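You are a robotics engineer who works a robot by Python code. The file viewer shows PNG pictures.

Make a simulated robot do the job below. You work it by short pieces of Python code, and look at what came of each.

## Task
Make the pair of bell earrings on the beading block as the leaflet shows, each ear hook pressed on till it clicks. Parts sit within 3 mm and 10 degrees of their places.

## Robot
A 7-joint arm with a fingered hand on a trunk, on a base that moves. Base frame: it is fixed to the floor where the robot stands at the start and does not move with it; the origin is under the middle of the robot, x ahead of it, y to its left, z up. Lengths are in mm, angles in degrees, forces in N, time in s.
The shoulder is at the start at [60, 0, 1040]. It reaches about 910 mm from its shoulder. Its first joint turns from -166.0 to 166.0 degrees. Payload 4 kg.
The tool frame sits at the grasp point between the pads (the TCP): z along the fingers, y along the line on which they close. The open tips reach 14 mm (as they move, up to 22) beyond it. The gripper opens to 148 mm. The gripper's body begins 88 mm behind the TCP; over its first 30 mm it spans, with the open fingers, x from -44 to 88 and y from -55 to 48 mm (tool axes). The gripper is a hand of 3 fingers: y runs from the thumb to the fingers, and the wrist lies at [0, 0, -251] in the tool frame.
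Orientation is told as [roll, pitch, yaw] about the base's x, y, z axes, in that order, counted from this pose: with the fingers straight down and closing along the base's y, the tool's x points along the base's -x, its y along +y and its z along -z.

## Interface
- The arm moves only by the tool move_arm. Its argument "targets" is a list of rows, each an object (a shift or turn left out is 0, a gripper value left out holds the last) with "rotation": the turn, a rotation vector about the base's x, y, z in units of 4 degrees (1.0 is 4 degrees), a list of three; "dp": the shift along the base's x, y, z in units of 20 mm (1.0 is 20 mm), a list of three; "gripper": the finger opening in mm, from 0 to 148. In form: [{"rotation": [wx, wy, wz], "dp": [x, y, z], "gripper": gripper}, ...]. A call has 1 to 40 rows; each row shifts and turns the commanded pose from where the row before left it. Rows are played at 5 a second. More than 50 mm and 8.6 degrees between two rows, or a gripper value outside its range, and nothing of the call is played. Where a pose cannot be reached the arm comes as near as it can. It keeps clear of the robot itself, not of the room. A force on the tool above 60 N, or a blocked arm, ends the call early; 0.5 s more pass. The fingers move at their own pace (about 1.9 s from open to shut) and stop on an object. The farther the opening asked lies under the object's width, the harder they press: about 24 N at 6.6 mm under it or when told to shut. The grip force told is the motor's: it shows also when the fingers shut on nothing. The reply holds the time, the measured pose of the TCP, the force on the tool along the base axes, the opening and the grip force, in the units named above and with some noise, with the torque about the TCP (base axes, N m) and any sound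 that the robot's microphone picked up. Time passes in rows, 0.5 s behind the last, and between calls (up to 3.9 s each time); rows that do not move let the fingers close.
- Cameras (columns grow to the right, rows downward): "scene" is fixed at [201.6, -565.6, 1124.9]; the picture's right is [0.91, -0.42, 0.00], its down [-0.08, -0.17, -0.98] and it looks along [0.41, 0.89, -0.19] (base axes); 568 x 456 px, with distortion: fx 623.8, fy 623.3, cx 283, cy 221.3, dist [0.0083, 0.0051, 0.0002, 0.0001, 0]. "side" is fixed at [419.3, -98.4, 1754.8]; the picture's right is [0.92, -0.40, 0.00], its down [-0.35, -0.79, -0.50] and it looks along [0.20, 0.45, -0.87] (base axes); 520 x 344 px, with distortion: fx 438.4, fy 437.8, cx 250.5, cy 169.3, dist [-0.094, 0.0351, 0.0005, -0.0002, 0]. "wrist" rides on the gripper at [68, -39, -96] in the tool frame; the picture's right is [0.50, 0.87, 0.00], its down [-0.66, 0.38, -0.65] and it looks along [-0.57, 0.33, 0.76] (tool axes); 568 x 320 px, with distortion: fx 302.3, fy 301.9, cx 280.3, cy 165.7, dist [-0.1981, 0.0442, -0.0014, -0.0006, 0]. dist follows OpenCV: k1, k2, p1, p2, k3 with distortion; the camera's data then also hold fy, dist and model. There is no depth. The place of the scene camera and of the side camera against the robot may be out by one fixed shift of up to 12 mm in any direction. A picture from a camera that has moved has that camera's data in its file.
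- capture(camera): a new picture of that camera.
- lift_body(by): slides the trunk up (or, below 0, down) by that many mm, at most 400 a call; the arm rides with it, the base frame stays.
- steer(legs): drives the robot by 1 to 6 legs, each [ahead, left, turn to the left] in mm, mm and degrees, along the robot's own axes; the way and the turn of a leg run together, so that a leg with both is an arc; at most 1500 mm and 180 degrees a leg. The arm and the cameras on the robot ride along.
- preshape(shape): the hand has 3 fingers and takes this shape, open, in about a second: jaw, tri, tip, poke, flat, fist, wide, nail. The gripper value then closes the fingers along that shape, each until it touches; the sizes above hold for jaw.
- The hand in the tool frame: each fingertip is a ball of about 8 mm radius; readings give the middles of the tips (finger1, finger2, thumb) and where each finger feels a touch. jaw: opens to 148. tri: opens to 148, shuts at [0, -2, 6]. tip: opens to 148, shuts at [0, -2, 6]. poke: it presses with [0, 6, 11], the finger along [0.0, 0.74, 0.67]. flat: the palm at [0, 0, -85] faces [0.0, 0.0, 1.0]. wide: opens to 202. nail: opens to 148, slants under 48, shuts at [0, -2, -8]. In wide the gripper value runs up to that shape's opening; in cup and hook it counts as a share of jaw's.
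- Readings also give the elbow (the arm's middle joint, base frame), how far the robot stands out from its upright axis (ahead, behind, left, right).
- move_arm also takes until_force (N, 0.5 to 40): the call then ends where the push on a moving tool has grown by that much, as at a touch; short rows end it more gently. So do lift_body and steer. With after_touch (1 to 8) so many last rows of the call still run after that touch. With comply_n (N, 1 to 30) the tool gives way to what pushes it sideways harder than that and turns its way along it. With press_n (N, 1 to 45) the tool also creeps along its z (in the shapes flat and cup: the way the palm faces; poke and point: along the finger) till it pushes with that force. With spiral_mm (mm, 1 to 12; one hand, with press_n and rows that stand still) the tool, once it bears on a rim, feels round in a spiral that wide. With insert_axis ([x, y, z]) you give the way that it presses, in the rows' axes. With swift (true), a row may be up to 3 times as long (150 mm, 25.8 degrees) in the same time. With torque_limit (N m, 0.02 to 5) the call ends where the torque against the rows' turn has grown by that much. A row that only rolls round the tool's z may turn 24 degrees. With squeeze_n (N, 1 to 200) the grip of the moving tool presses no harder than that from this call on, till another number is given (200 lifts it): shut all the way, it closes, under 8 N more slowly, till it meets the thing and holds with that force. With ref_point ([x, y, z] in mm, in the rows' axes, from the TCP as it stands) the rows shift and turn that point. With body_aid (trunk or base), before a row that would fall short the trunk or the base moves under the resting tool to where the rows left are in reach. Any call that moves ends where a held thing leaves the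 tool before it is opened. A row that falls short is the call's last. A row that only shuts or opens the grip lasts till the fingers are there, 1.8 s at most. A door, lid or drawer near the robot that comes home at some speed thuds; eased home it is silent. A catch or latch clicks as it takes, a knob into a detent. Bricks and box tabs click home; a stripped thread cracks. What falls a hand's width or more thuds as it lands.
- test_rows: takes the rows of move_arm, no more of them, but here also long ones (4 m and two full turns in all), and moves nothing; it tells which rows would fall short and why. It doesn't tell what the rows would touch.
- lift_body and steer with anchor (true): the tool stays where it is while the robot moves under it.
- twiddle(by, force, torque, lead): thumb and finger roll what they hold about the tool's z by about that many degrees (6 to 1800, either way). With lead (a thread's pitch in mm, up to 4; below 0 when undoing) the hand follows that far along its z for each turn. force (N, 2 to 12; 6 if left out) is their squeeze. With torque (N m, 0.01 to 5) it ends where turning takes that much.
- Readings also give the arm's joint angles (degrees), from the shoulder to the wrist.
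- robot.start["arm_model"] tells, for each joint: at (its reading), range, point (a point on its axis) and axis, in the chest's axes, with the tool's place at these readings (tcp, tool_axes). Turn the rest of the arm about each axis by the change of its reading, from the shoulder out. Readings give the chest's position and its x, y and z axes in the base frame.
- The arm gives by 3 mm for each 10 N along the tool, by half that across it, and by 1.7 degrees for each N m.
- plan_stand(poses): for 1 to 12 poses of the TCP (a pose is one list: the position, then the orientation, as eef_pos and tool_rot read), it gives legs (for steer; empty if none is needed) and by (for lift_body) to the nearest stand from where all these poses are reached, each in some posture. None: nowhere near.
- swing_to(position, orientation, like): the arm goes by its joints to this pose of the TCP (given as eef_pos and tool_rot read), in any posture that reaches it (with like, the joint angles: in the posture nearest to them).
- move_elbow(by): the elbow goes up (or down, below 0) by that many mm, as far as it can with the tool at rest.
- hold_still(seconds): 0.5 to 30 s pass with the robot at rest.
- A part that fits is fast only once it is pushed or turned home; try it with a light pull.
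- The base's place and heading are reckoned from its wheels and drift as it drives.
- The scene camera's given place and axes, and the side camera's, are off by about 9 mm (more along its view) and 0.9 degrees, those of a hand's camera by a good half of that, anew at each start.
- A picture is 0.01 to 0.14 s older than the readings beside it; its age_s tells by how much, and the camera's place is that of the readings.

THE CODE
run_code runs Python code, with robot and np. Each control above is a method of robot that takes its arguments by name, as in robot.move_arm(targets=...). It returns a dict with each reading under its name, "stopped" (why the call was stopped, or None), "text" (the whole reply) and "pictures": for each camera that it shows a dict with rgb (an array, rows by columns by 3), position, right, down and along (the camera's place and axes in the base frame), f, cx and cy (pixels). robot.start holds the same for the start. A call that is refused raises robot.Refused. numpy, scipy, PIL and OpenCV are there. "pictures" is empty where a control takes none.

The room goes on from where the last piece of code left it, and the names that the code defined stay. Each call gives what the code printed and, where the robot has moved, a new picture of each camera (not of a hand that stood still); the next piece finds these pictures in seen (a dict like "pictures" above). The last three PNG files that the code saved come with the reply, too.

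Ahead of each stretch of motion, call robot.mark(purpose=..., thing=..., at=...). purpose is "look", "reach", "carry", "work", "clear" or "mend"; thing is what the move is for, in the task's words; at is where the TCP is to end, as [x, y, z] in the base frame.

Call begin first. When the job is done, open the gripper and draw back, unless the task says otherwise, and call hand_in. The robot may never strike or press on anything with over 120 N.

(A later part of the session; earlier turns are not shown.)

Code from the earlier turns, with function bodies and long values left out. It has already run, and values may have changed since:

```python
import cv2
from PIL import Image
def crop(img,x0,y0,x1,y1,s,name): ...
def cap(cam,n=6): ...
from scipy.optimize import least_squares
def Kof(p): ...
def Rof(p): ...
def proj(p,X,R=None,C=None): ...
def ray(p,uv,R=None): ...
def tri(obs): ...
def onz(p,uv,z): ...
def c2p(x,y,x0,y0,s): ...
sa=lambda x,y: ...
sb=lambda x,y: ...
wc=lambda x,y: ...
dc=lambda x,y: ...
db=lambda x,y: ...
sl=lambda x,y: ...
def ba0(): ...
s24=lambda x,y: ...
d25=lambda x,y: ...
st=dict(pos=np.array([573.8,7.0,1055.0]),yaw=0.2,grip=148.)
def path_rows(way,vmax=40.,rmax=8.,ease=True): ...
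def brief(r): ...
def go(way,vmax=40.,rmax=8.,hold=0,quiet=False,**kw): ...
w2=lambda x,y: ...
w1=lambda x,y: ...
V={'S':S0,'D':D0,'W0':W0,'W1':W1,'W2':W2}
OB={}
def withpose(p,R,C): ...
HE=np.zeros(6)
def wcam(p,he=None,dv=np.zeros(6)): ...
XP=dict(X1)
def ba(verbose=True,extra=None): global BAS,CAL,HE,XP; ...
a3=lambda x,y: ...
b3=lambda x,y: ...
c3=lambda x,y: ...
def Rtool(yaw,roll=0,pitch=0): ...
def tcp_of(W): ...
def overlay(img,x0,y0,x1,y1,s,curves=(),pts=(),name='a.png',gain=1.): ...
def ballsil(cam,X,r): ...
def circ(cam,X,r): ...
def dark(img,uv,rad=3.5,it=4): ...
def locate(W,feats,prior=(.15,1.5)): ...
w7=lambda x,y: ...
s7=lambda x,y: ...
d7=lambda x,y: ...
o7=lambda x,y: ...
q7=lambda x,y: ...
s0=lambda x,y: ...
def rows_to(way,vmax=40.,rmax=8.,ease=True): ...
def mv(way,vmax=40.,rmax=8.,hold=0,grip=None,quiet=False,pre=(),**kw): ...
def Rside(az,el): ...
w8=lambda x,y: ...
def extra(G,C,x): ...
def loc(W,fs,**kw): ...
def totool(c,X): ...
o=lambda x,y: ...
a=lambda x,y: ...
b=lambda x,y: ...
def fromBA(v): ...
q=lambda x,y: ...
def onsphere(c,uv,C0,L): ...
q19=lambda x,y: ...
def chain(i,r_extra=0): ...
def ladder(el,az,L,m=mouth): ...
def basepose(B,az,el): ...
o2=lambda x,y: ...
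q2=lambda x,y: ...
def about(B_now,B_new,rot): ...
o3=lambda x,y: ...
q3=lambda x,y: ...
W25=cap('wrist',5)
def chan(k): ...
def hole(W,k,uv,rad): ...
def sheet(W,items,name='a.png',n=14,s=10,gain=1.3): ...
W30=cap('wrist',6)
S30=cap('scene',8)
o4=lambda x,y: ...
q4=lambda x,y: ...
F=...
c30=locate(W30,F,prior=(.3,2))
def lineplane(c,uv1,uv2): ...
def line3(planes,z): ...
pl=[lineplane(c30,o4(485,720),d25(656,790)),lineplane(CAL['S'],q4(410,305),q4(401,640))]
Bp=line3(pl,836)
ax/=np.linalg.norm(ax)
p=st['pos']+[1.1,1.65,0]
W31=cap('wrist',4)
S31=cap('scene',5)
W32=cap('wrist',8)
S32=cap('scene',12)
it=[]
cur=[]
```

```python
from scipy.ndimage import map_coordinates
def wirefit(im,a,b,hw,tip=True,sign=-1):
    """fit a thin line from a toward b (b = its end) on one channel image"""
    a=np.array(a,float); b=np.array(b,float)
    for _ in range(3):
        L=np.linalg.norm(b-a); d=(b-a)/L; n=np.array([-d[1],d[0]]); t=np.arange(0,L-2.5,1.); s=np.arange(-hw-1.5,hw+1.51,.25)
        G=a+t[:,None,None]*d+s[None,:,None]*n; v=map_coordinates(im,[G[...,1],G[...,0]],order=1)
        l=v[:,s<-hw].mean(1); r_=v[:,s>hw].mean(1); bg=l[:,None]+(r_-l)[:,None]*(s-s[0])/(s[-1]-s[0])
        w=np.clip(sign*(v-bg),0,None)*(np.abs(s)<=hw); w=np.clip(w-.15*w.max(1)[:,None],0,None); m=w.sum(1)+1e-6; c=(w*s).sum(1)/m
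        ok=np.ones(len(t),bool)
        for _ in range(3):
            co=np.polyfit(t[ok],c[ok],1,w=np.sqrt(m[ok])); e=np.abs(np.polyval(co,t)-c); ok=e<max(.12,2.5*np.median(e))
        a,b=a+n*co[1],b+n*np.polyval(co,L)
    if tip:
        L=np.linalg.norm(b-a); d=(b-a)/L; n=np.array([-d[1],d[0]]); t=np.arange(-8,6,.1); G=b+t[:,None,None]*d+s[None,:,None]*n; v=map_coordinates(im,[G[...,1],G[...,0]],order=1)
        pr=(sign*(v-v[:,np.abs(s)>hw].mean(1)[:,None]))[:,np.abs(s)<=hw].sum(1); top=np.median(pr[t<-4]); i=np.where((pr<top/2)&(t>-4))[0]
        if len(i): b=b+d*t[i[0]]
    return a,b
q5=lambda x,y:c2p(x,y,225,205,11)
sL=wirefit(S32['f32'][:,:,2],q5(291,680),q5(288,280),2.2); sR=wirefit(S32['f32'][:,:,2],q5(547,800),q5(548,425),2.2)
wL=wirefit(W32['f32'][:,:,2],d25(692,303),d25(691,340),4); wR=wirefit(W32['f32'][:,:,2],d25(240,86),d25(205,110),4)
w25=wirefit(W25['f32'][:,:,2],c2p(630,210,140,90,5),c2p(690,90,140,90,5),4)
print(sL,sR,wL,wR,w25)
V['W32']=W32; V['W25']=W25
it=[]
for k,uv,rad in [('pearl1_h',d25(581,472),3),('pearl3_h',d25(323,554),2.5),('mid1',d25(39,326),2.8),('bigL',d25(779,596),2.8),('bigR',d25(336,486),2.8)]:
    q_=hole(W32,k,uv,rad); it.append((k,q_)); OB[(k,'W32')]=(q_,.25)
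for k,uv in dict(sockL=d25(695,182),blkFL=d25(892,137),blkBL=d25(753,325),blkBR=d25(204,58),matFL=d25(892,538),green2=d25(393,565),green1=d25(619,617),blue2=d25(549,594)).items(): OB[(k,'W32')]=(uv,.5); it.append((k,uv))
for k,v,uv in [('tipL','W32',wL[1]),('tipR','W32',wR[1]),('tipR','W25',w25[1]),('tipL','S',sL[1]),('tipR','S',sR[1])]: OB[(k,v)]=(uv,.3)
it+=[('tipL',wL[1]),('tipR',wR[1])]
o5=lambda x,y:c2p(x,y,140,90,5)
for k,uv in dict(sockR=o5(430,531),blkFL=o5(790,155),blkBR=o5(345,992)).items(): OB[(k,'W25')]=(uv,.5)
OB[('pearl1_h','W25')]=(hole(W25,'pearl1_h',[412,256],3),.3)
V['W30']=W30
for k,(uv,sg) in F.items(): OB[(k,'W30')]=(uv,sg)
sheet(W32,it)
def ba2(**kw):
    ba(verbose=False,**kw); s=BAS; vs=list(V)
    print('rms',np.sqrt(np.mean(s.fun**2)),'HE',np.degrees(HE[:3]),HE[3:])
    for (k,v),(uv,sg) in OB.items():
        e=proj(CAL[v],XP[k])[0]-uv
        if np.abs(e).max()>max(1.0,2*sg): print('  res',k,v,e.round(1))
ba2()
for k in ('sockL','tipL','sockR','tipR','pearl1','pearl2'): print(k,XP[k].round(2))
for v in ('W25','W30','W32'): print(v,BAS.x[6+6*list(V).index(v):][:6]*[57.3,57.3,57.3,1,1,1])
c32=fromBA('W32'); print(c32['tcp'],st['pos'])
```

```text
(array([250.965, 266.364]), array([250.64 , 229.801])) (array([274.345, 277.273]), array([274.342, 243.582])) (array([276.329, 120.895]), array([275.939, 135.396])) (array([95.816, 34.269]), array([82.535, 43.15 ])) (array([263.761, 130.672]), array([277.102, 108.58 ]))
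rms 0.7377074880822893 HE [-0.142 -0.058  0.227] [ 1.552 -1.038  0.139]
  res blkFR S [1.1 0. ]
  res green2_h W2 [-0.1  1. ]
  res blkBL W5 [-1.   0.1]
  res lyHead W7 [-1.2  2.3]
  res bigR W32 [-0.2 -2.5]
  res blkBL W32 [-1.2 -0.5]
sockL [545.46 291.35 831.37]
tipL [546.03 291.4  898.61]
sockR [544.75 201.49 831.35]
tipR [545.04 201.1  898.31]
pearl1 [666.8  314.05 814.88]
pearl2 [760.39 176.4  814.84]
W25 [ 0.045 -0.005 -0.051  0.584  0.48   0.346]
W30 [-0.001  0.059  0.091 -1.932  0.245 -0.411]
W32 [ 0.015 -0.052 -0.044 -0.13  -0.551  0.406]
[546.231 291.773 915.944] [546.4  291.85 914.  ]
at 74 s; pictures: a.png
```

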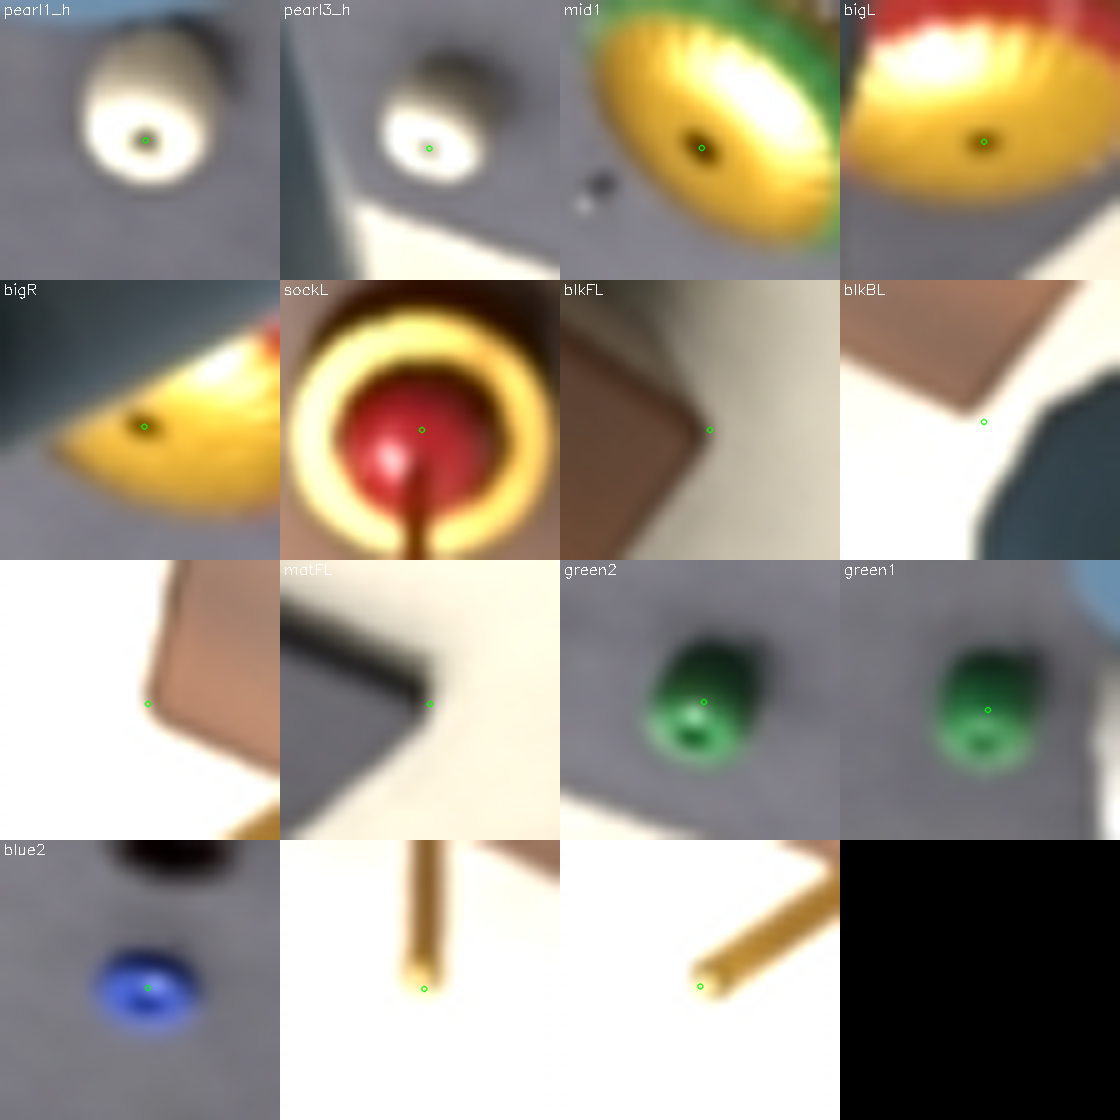

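```python
OB.pop(('bigR','W32'))
OB[('blkBL','W32')]=(OB[('blkBL','W32')][0]+[-1.3,-.5],.5)
for key,w in ((('tipL','W32'),wL),(('tipR','W32'),wR),(('tipR','W25'),w25)):
    d=(w[1]-w[0]); OB[key]=(w[1]-1.1*d/np.linalg.norm(d),.3)
import inspect
src=inspect.getsource(ba) if False else None
ba2()
for k in ('sockL','tipL','sockR','tipR'): print(k,XP[k].round(2))
posts=[onz(CAL['W2'],w2(*p),812.5)[0] for p in [(141,47),(344,158),(40,252),(230,349)]]+[onz(CAL['W1'],w1(*p),812)[0] for p in [(689,391),(885,499),(966,541),(1041,584),(946,654),(1014,686)]]
print(np.round(posts,1))
c32=fromBA('W32')
XP['bigR_n']=onz(c32,hole(W32,'bigR',d25(336,486),2.8),XP['bigR'][2])[0]; print(XP['bigR_n'],XP['bigR'])
# obstacles: name: (xy, radius, height over the mat)
MAT=809.0
def obst():
    o={}
    for k,r_,h in [('pearl1',6,11.5),('pearl2',6,11.5),('pearl3',6,11.5),('pearl4',6,11.5),('red1',5.3,13),('red2',5.3,13),('green1',5.7,11.5),('green2',5.7,11.5),('blue1',5.2,5),('blue2',5.2,5),
                   ('bigL',20.5,12.7),('bigR',20.5,12.7),('mid1',16,10),('mid2',16,10),('small1',11.5,7.7),('small2',11.5,7.7),('hook1',6,38),('hook2',6,38),('pinL',7.2,6.5),('pinR',7.2,6.5)]:
        if k not in DONE: o[k]=(POS.get(k,XP[k])[:2],r_+(7 if k.startswith('hook') else 0),h)
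    for i,p in enumerate(posts): o['post%d'%i]=(p[:2],1.2,4.5)
    return o
DONE=set(); POS={'bigR':XP['bigR_n']}
def clearance(k,yaw,op,dz=0.):
    c=POS.get(k,XP[k])[:2]; r0=8+op/2; best=(99,None)
    prof=[(r0,8.3),(r0+10,12),(r0+21,15.5),(r0+30,28),(r0+38,42)]
    for a_ in (-90,30,150):
        u=np.array([np.cos(np.radians(a_+yaw)),np.sin(np.radians(a_+yaw))])
        for n,(p,r_,h) in obst().items():
            if n==k: continue
            for (ra,za),(rb,zb) in zip(prof[:-1],prof[1:]):
                for t in (0,.5,1):
                    rr=ra+(rb-ra)*t; z=za+(zb-za)*t+dz; dh=np.linalg.norm(c+u*rr-p)
                    hs=np.linspace(0,h,6); rs=r_*(np.sqrt(np.clip(1-(hs/h)**2.5,0,1)) if n[:3] in('big','mid','sma') else 1)
                    d=np.min(np.hypot(np.maximum(dh-rs,0),np.maximum(z-hs,0)))-9.5
                    if d<best[0]: best=(d,n)
    return best
for k in ('pearl1','pearl2','pearl3','pearl4'):
    print(k,[(y,)+tuple(round(x,1) if not isinstance(x,str) else x for x in map(lambda v:float(v) if not isinstance(v,str) else v,clearance(k,y,22))) for y in (-45,-30,-15,0,15,30,45)])
```

```text
rms 0.6112007455066524 HE [-0.134 -0.05   0.231] [ 1.604 -1.092  0.16 ]
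  res blkFR S [ 1.1 -0.1]
  res blkBL W5 [-1. -0.]
  res lyHead W7 [-1.2  2.4]
sockL [545.45 291.39 831.29]
tipL [545.73 291.34 898.33]
sockR [544.76 201.52 831.29]
tipR [545.   201.26 897.74]
[[682.6  93.3 812.5]
 [683.1 133.4 812.5]
 [726.8  93.1 812.5]
 [727.6 133.1 812.5]
 [682.5 211.3 812. ]
 [683.6 296.5 812. ]
 [683.1 335.8 812. ]
 [683.8 377.3 812. ]
 [726.8 374.  812. ]
 [726.5 412.9 812. ]]
[721.477 234.43  821.545] [717.977 233.117 821.545]
pearl1 [(-45, -1.4, 'hook1'), (-30, 5.1, 'blue1'), (-15, 5.1, 'pinL'), (0, 1.6, 'post6'), (15, -2.8, 'post6'), (30, -9.4, 'hook1'), (45, -9.5, 'hook1')]
pearl2 [(-45, 8.7, 'post3'), (-30, 5.4, 'bigR'), (-15, 6.0, 'pinR'), (0, -0.4, 'pinR'), (15, -3.7, 'pinR'), (30, -3.1, 'pinR'), (45, 1.5, 'pinR')]
pearl3 [(-45, -9.5, 'hook2'), (-30, -5.6, 'green2'), (-15, 1.2, 'green2'), (0, 5.4, 'bigR'), (15, -1.0, 'bigR'), (30, -4.2, 'bigR'), (45, -5.0, 'hook2')]
pearl4 [(-45, -3.1, 'red2'), (-30, -5.2, 'red2'), (-15, 2.5, 'red2'), (0, 12.8, 'red2'), (15, 11.1, 'red1'), (30, 1.6, 'red1'), (45, -6.9, 'red1')]
at 74 s; pictures: none, as the robot has not moved
```

```python
Wn=cap('wrist',6); Sn=cap('scene',6); Dn=cap('side',6)
crop(Wn['rgb'],0,0,568,320,2,'w.png'); crop(Sn['rgb'],0,0,568,456,2,'s.png'); crop(Dn['rgb'],0,0,520,344,2,'d.png')
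```

```text
at 74 s; pictures: w.png, s.png, d.png
```

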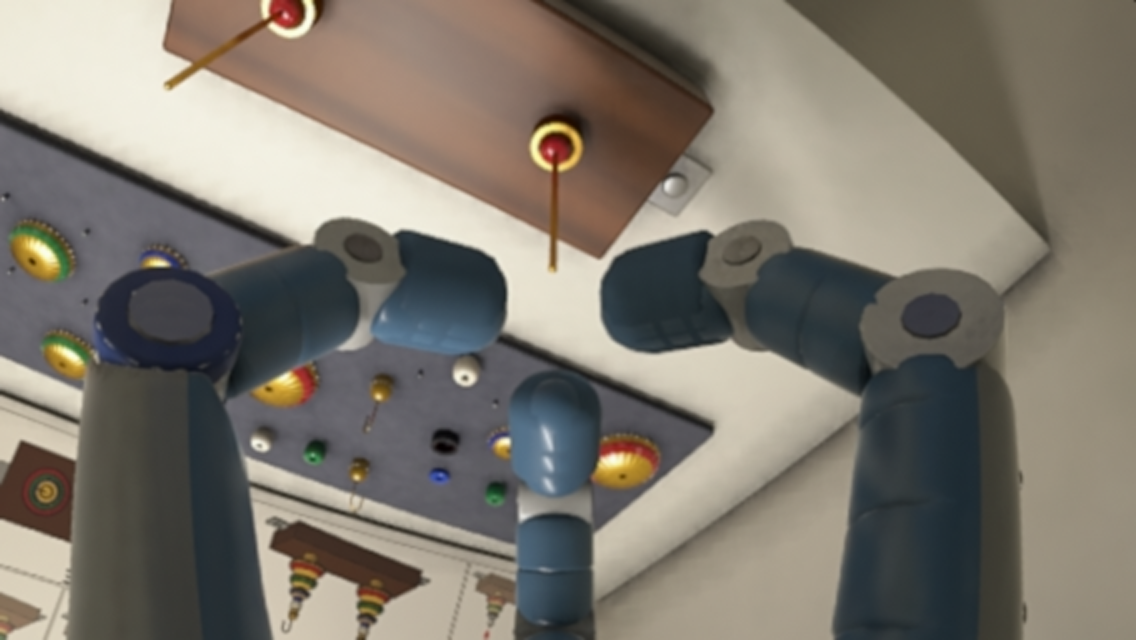

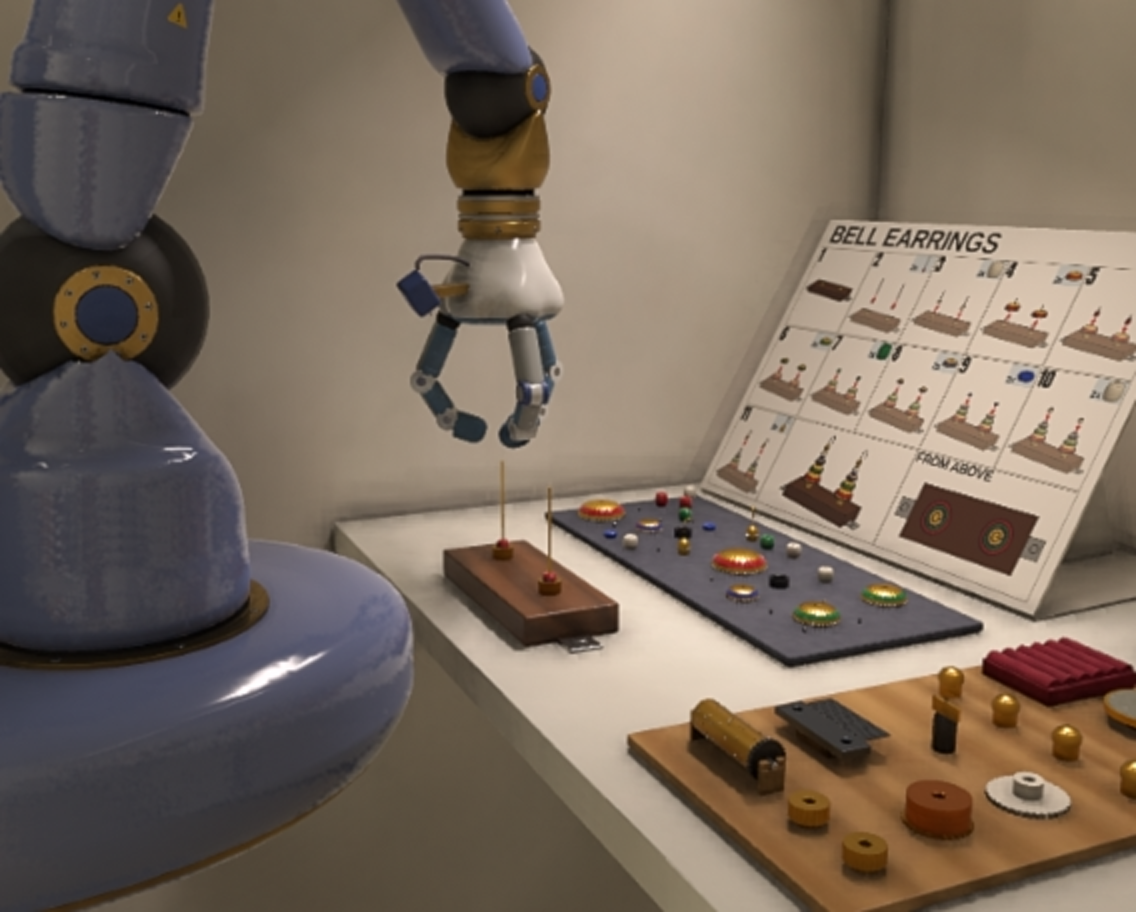

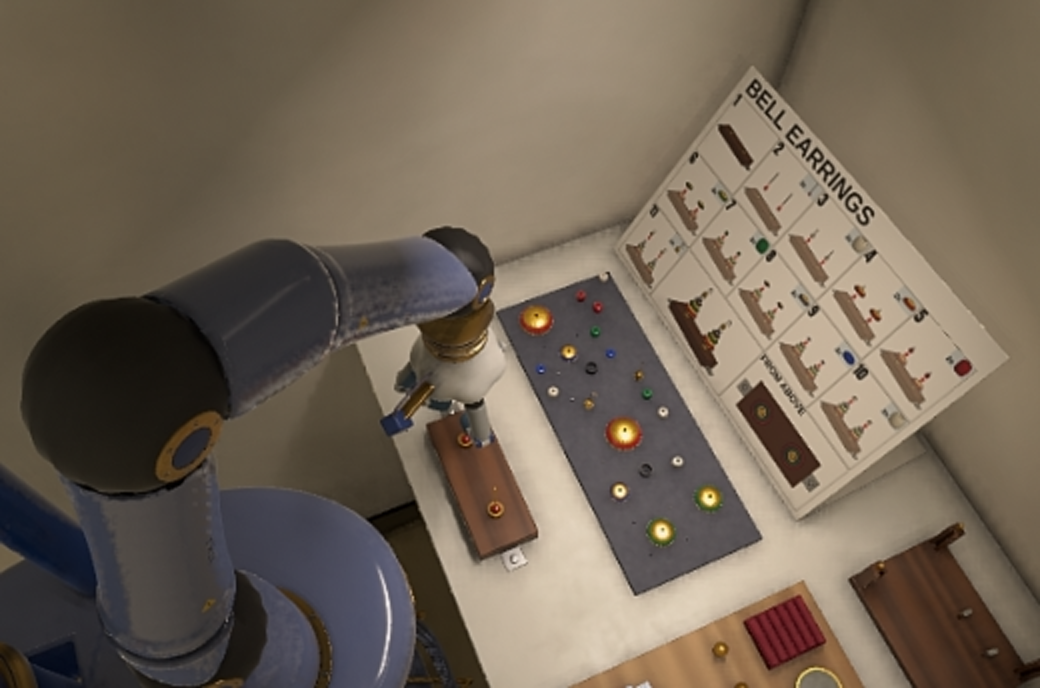

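```python
print(Wn['r'].keys())
print(st['r']['text'])
P=XP['pearl1']
robot.mark(purpose='reach',thing='first pearl',at=[666.3,313,808])
r=mv([([600,300,905],-8,None),([655,311,865],-20,None),([666.3,313,832],-20,None)],vmax=36)
W33=cap('wrist',6)
c=wcam(W33)
overlay(W33['rgb'],0,0,568,320,2,pts=[(proj(c,XP[k]),(0,255,0)) for k in ['pearl1','pearl1_h','blue1_h','small1','bigR_n','hook1','small2','bigL','green2_h','blue2_h','matFL']],name='w.png')
print(tcp_of(W33)[0])
```

```text
dict_keys(['stopped', 'text', 'taken'])
t: 74.4
eef_pos: [546.7, 294.2, 914.1]
tool_rot: [0.2, -0.3, 0.3]
contact_force: [0.7, 1.2, -1.0]
wrist_torque: [0.01, -0.01, 0.0]
gripper_width: 21.4
finger_force: 0.1
shape: nail
fingertips: [[16.0, 8.9, -8.8], [-17.3, 8.5, -8.4], [0.3, -18.3, -8.4]]
joint angles: [-1.0, 7.3, 29.4, 128.8, -5.0, 44.6, -56.4]
elbow: [329.1, 153.4, 1367.4]
joints allow a turn about the tool's z of: [230.0, -120.0]
trunk travel left (down, up): [-474.0, 116.0]
robot x, y, heading: [196.7, 133.9, 0.2]
stands out: [415.0, 339.0, 337.0, 320.0]
chest position: [197.4, 133.0, 1038.6]
chest axes: [[1.0, 0.0027, 0.0001], [-0.0027, 1.0, -0.0001], [-0.0001, 0.0001, 1.0]]
cmd [666.3 313.  832. ]
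{'t': 76.0, 'stopped': None, 'eef_pos': [666.9, 314.1, 832.3], 'tool_rot': [0.0, -0.4, -20.0], 'contact_force': [-0.8, -0.7, 0.6], 'gripper_width': 21.4, 'finger_force': 0.1}
   fingertips: [[16.0, 8.9, -8.8], [-17.3, 8.5, -8.4], [0.3, -18.3, -8.4]]
   joint angles: [-8.9, 33.3, 19.0, 107.7, -16.2, 41.5, -32.7]
   joints allow a turn about the tool's z of: [270.0, -180.0]
   chest position: [197.6, 133.0, 1038.6]
[667.528 313.733 833.652]
at 76 s; pictures: scene, wrist, side, w.png
```

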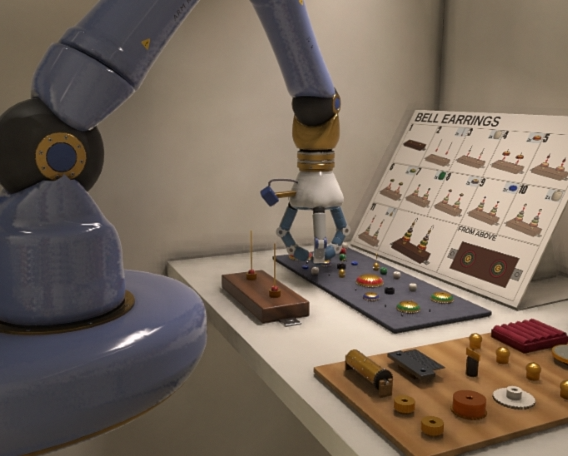

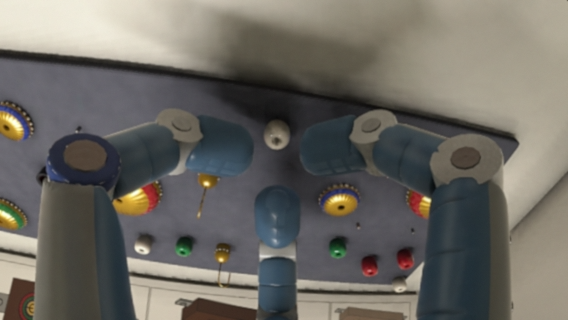

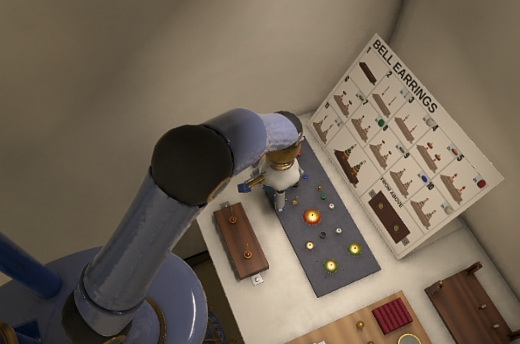

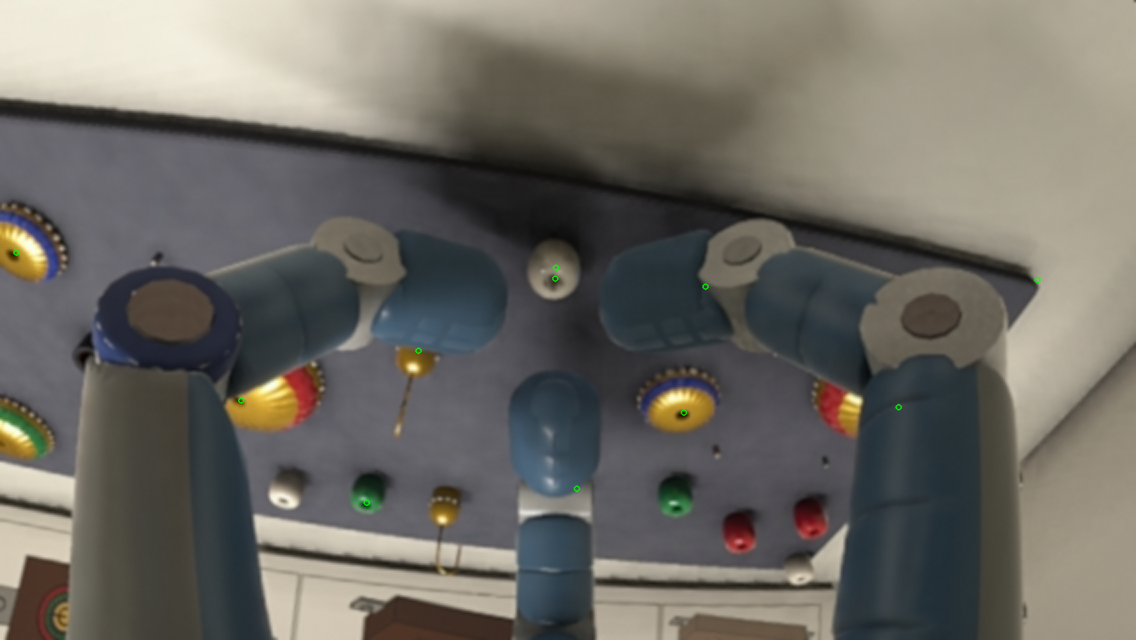

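```python
def chan_hole(W,k,c,rad):
    return hole(W,k,proj(c,XP[k])[0],rad)
c=wcam(W33)
F={k:(chan_hole(W33,k,c,rad),.3) for k,rad in [('small1',3.5),('green2_h',2.5),('pearl3_h',2.5),('red1_h',2.5),('red2_h',2.5)]}
c=locate(W33,F); c['Rt']=tcp_of(W33)[1]
print(c['res'],c['tcp'],c['tcp']-st['pos'])
print(totool(c,XP['pearl1']))
u=proj(c,XP['pearl1'])[0]; x0,y0=int(u[0])-25,int(u[1])-25
overlay(W33['rgb'],x0,y0,x0+50,y0+50,16,curves=[(ballsil(c,XP['pearl1'],6),(0,255,0)),(circ(c,XP['pearl1']+[0,0,5.7],2.25),(255,0,0))],name='w.png',gain=1.3)
```

```text
{'small1': array([-0.1 ,  0.24]), 'green2_h': array([-0.16, -0.11]), 'pearl3_h': array([0.13, 0.05]), 'red1_h': array([0.42, 0.06]), 'red2_h': array([-0.08, -0.48])} [667.313 313.901 833.162] [1.013 0.901 1.162]
[ 0.705 -0.003 18.308]
at 76 s; pictures: w.png
```

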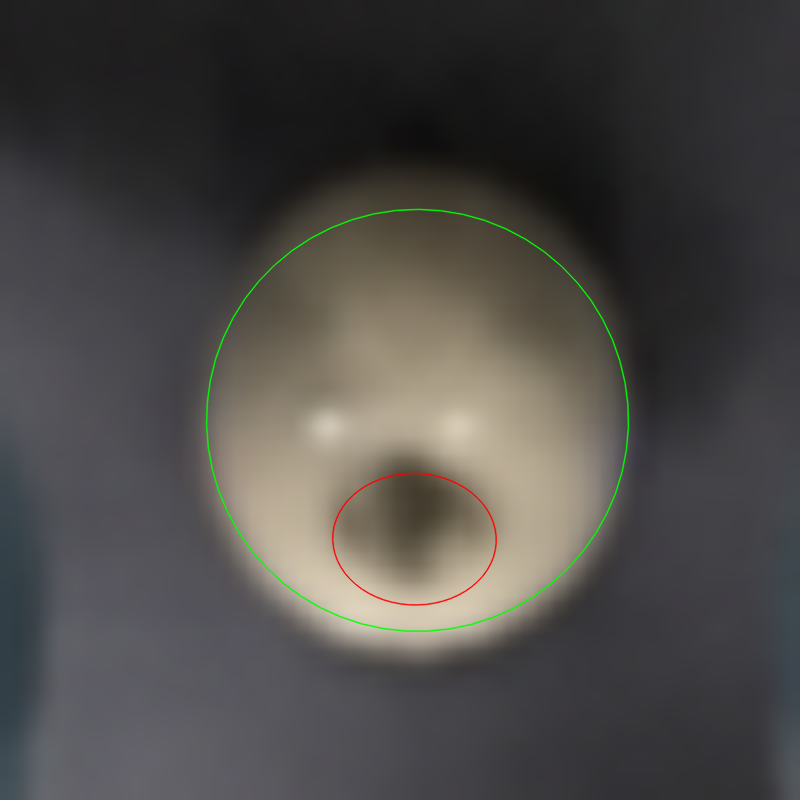

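```python
def aim(c,X,tgt=(-0.3,-0.5)):
    """commanded xy that brings X to tool tgt (vertical descent)"""
    d=X[:2]-c['tcp'][:2]-(c['Rt']@np.array([tgt[0],tgt[1],0]))[:2]
    return st['pos'][:2]+d
xy=aim(c,XP['pearl1']); print(xy)
r=mv([([xy[0],xy[1],820],None,None),([xy[0],xy[1],808.3],None,None)],vmax=10)
r=robot.move_arm(targets=[dict(dp=[0,0,0],gripper=0)]*3,squeeze_n=4); st['grip']=0; st['r']=r; brief(r)
W34=cap('wrist',6)
crop(W34['rgb'],200,100,360,260,6,'w.png')
```

```text
[665.662 313.76 ]
cmd [665.66 313.76 808.3 ]
{'t': 77.3, 'stopped': None, 'eef_pos': [665.7, 315.4, 809.6], 'tool_rot': [0.1, -0.5, -19.9], 'contact_force': [0.6, 0.2, -0.2], 'gripper_width': 21.4, 'finger_force': 0.0}
   fingertips: [[16.0, 8.9, -8.8], [-17.3, 8.5, -8.4], [0.3, -18.3, -8.4]]
   joint angles: [-9.9, 35.7, 17.9, 108.3, -17.4, 38.2, -31.7]
   joints allow a turn about the tool's z of: [270.0, -180.0]
   chest position: [197.5, 133.0, 1038.6]
{'t': 78.4, 'stopped': None, 'eef_pos': [665.8, 315.5, 809.1], 'tool_rot': [0.1, -0.5, -19.9], 'contact_force': [-0.3, -0.3, -0.6], 'gripper_width': 9.9, 'finger_force': 4.4}
   mean force: [0.12, 0.02, 0.43]
   fingertips: [[9.5, 5.1, -8.8], [-9.7, 5.0, -9.1], [-0.1, -13.4, -9.3]]
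   touch: [[3.1, 1.7, -8.0], [-5.2, 1.6, -7.4], [-0.2, -7.3, -8.2]]
   joint angles: [-9.9, 35.8, 17.9, 108.3, -17.4, 38.2, -31.6]
   joints allow a turn about the tool's z of: [270.0, -180.0]
   chest position: [197.5, 133.0, 1038.6]
at 78 s; pictures: scene, wrist, side, w.png
```

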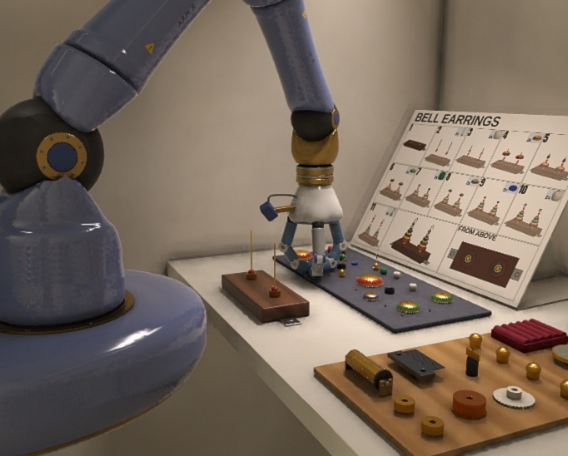

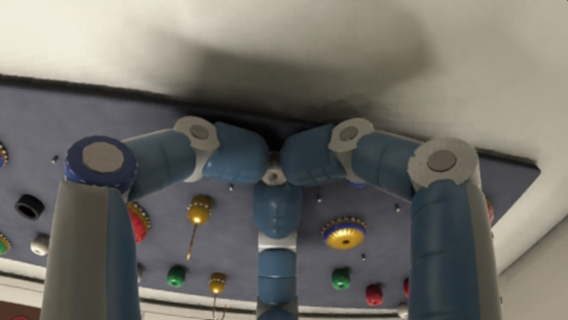

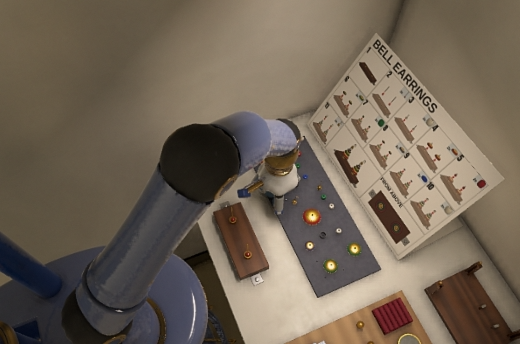

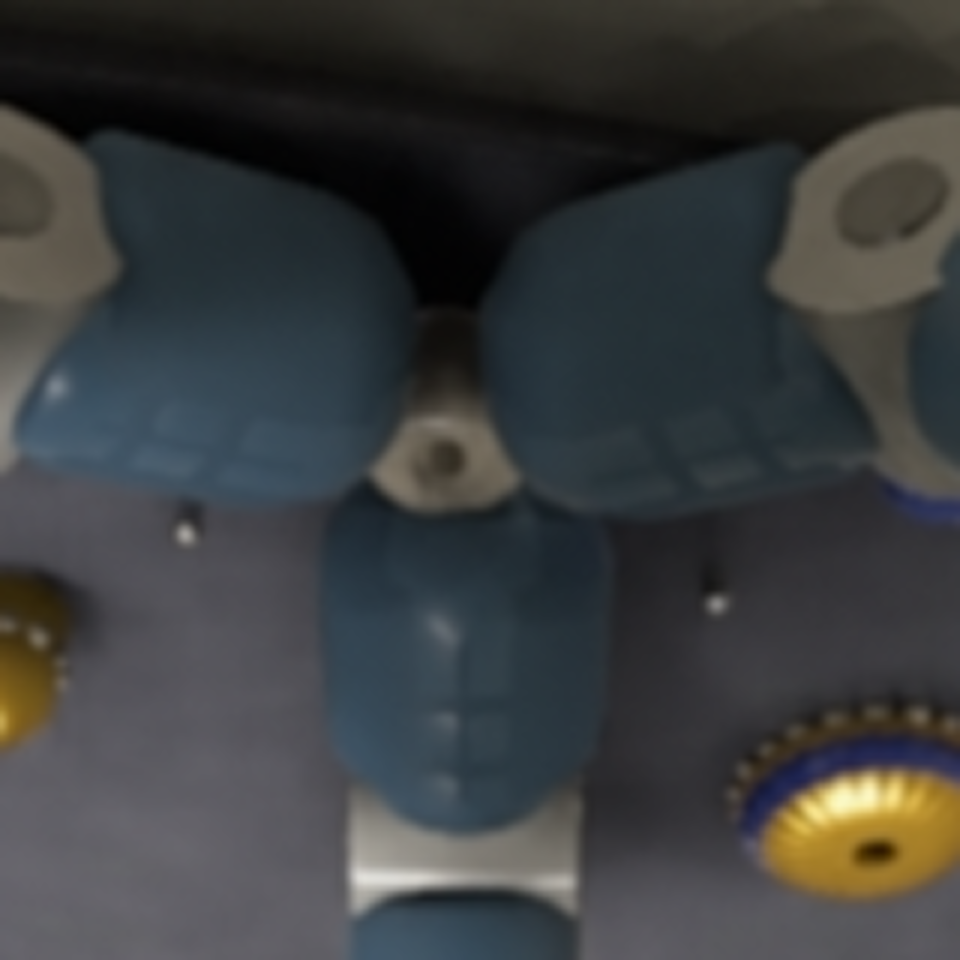

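```python
def camtool(W):
    """wrist camera expressed in the tool frame"""
    c=wcam(W); p,Rt=tcp_of(W)
    return withpose(W,Rof(c)@Rt,Rt.T@(c['position']-p))
CT=camtool(W34)
uvh=dark(W34['f32'],c2p(440,460,200,100,6),4.5); print(uvh,[onz(CT,uvh,z).round(2) for z in (-11.3,-10)])
DONE.add('pearl1')
robot.mark(purpose='carry',thing='first pearl onto the left pin',at=[546.3,292.3,875])
x,y,_=st['pos']
r=mv([([x,y,850],None,None),([x-15,y-3,890],-15,None),([580,298,918],-3,None),([546.3,292.3,912],0,None),([546.3,292.3,904],0,None)],vmax=30,pre=[])
W35=cap('wrist',8); S35=cap('scene',10)
crop(W35['rgb'],200,60,360,220,6,'w.png'); crop(S35['rgb'],220,195,290,295,9,'s.png')
```

```text
[274.328 175.777] [array([[  1.7 ,  -1.38, -11.3 ]]), array([[  0.65,  -0.82, -10.  ]])]
cmd [546.3 292.3 904. ]
{'t': 80.5, 'stopped': None, 'eef_pos': [546.0, 293.7, 903.5], 'tool_rot': [-0.1, -0.3, -0.1], 'contact_force': [1.4, -0.3, -0.1], 'gripper_width': 9.0, 'finger_force': 4.0}
   fingertips: [[9.5, 5.1, -8.8], [-10.4, 6.3, -9.2], [-0.1, -13.4, -9.3]]
   touch: [[4.6, 2.0, -7.5], [-5.0, 3.2, -8.4], [-0.3, -5.9, -7.8]]
   joint angles: [-1.3, 8.8, 29.7, 129.4, -6.8, 42.9, -54.1]
   joints allow a turn about the tool's z of: [230.0, -170.0]
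   chest position: [197.2, 133.0, 1038.6]
at 80 s; pictures: scene, wrist, side, w.png, s.png
```

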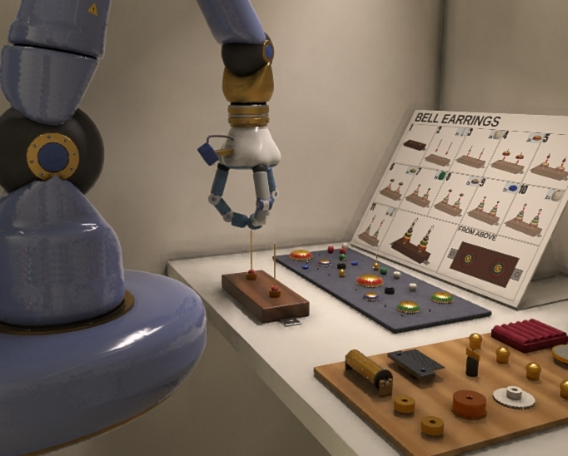

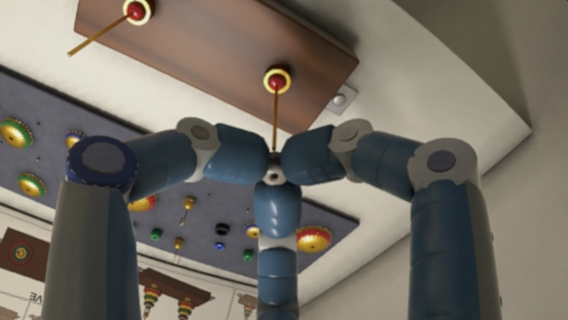

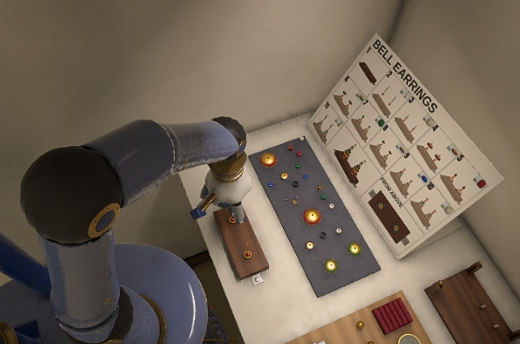

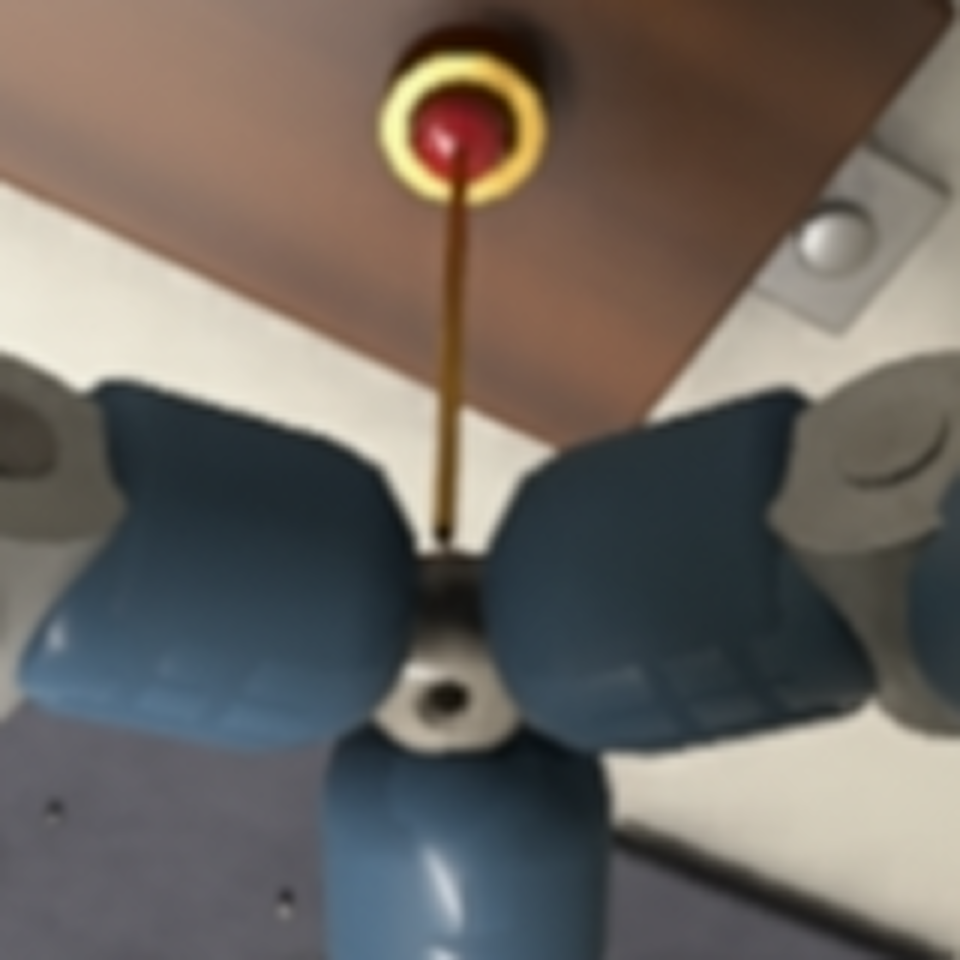

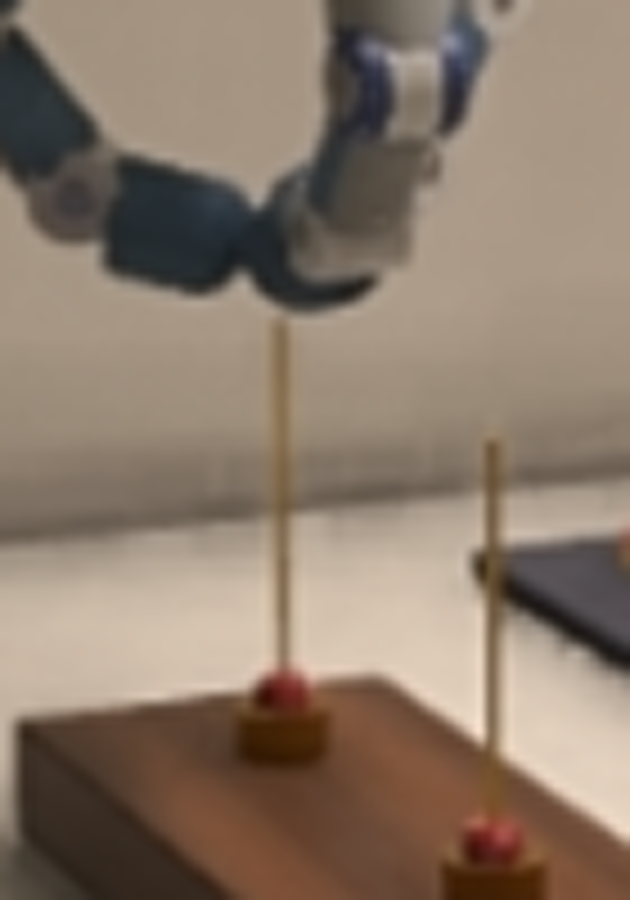

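```python
print({v:list(OB[v].keys()) for v in ['W32','W30','W25'] if v in OB} if isinstance(OB,dict) else [o for o in OB if o[0] in('W32',)])
def edgefit(im,curve,uv0=None,hw=2.5,sign=None,mask=None):
    """shift a closed model curve onto the strongest edge; returns shift, radial growth, residuals"""
    P=np.array(curve[:-1]); cen=P.mean(0); T=np.roll(P,-1,0)-np.roll(P,1,0); N=np.c_[T[:,1],-T[:,0]]; N/=np.linalg.norm(N,axis=1)[:,None]
    N*=np.sign(((P-cen)*N).sum(1))[:,None]
    if mask is not None: P=P[mask(P-cen)]; N=N[mask(np.array(curve[:-1])-cen)]
    sh=np.zeros(3); s=np.arange(-hw,hw+.01,.1)
    for _ in range(4):
        G=(P+sh[:2]+N*sh[2])[:,None,:]+s[None,:,None]*N[:,None,:]
        v=map_coordinates(im,[G[...,1],G[...,0]],order=3); g=np.gradient(v,axis=1); g=np.abs(g) if sign is None else np.clip(sign*g,0,None)
        w=np.clip(g-.6*g.max(1)[:,None],0,None); o=(w*s).sum(1)/(w.sum(1)+1e-9)
        A=np.c_[N,np.ones(len(N))]; so=least_squares(lambda d:A@d-o,np.zeros(3),loss='soft_l1',f_scale=.15); sh+=so.x
    return sh,np.median(np.abs(so.fun))
def ringuv(W,c,k):
    im=W['f32'][:,:,1]; sh,e=edgefit(im,circ(c,XP[k],8.2),hw=2.5,sign=-1)
    return proj(c,XP[k])[0]+sh[:2],sh,e
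c=wcam(W35)
for k in('sockL','sockR'): print(k,ringuv(W35,c,k))
overlay(W35['rgb'],0,0,568,320,2,pts=[(proj(c,XP[k]),(0,255,0)) for k in ['tipL','tipR','blkFL','blkBL','blkBR','blue2_h','green2_h','bigL','mid1','mid2','matFL','small1']],curves=[(circ(c,XP[k],8.2),(0,255,0)) for k in('sockL','sockR')],name='w.png')
```

```text
{}
sockL (array([276.666,  81.244]), array([ 0.387, -0.816, -0.096]), np.float64(0.06411786845656786))
sockR (array([136.128,  10.612]), array([ 0.529, -0.462, -0.164]), np.float64(0.10609495466462535))
at 80 s; pictures: w.png
```

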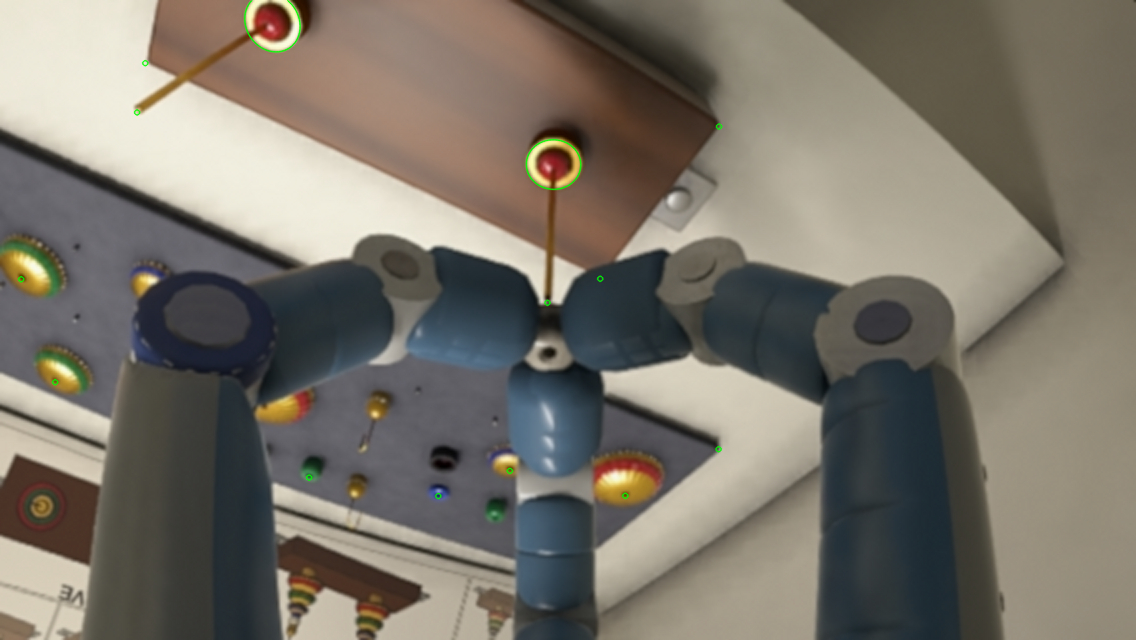

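```python
def wire(W,c,side,zlo=850):
    s=XP['sock'+side]; t=XP['tip'+side]; a=s+(t-s)*(zlo-s[2])/(t[2]-s[2])
    a_,b_=wirefit(W['f32'][:,:,2],proj(c,a)[0],proj(c,t)[0],3.5)
    d=(b_-a_)/np.linalg.norm(b_-a_); return a_,b_-1.1*d
c=wcam(W35)
F={k:(ringuv(W35,c,k)[0],.15) for k in('sockL','sockR')}
F.update({k:(chan_hole(W35,k,c,rad),.3) for k,rad in [('mid1',2.5),('mid2',2.5),('bigL',2.5)]})
F['tipR']=(wire(W35,c,'R',865)[1],.4)
c=locate(W35,F); c['Rt']=tcp_of(W35)[1]
print(c['res'],c['tcp'],c['tcp']-st['pos'],np.degrees(c['d'][:3]))
a,b=wirefit(W35['f32'][:,:,2],(275.1,127),(273.6,150.5),3.0); print(a,b,proj(c,XP['tipL']))
print('tip in tool',totool(c,XP['tipL']),'sock',totool(c,XP['sockL']))
uvh=dark(W35['f32'],c2p(445,700,200,60,6),4.5); print(uvh,[onz(CT,uvh,z).round(2) for z in (-11.3,-10)])
# pearl model: axis at tool (x,y), bottom z0
def beadcurves(cam,x,y,z0,H=11.5,rt=4.2,rm=6,rh=2.0):
    return [(circ(cam,[x,y,z0-H],rt),(0,255,0)),(circ(cam,[x,y,z0-H],rh),(255,0,0)),(circ(cam,[x,y,z0],rt),(0,255,255)),(circ(cam,[x,y,z0-H/2],rm),(255,255,0))]
t1=overlay(W35['rgb'],254,140,294,195,16,curves=beadcurves(CT,1.3,-1.2,0.3),name=None,gain=1.3)
t2=overlay(W35['rgb'],254,140,294,195,16,name=None,gain=1.3)
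t3=overlay(W34['rgb'],254,140,294,195,16,name=None,gain=2)
Image.fromarray(np.hstack([t1,t2,t3])).save('w.png')
```

```text
{'sockL': array([-0.13,  0.03]), 'sockR': array([ 0.09, -0.33]), 'mid1': array([-0.19,  0.12]), 'mid2': array([0.27, 0.13]), 'bigL': array([0.05, 0.11]), 'tipR': array([0.05, 0.54])} [545.17  292.316 905.678] [-1.13   0.016  1.678] [-0.016 -0.07   0.03 ]
[274.517 126.963] [273.497 150.193] [[273.477 149.683]]
tip in tool [-0.511 -0.969  7.355] sock [ 0.242 -0.87  74.387]
[274.11  175.925] [array([[  1.59,  -1.42, -11.3 ]]), array([[  0.54,  -0.85, -10.  ]])]
at 80 s; pictures: w.png
```

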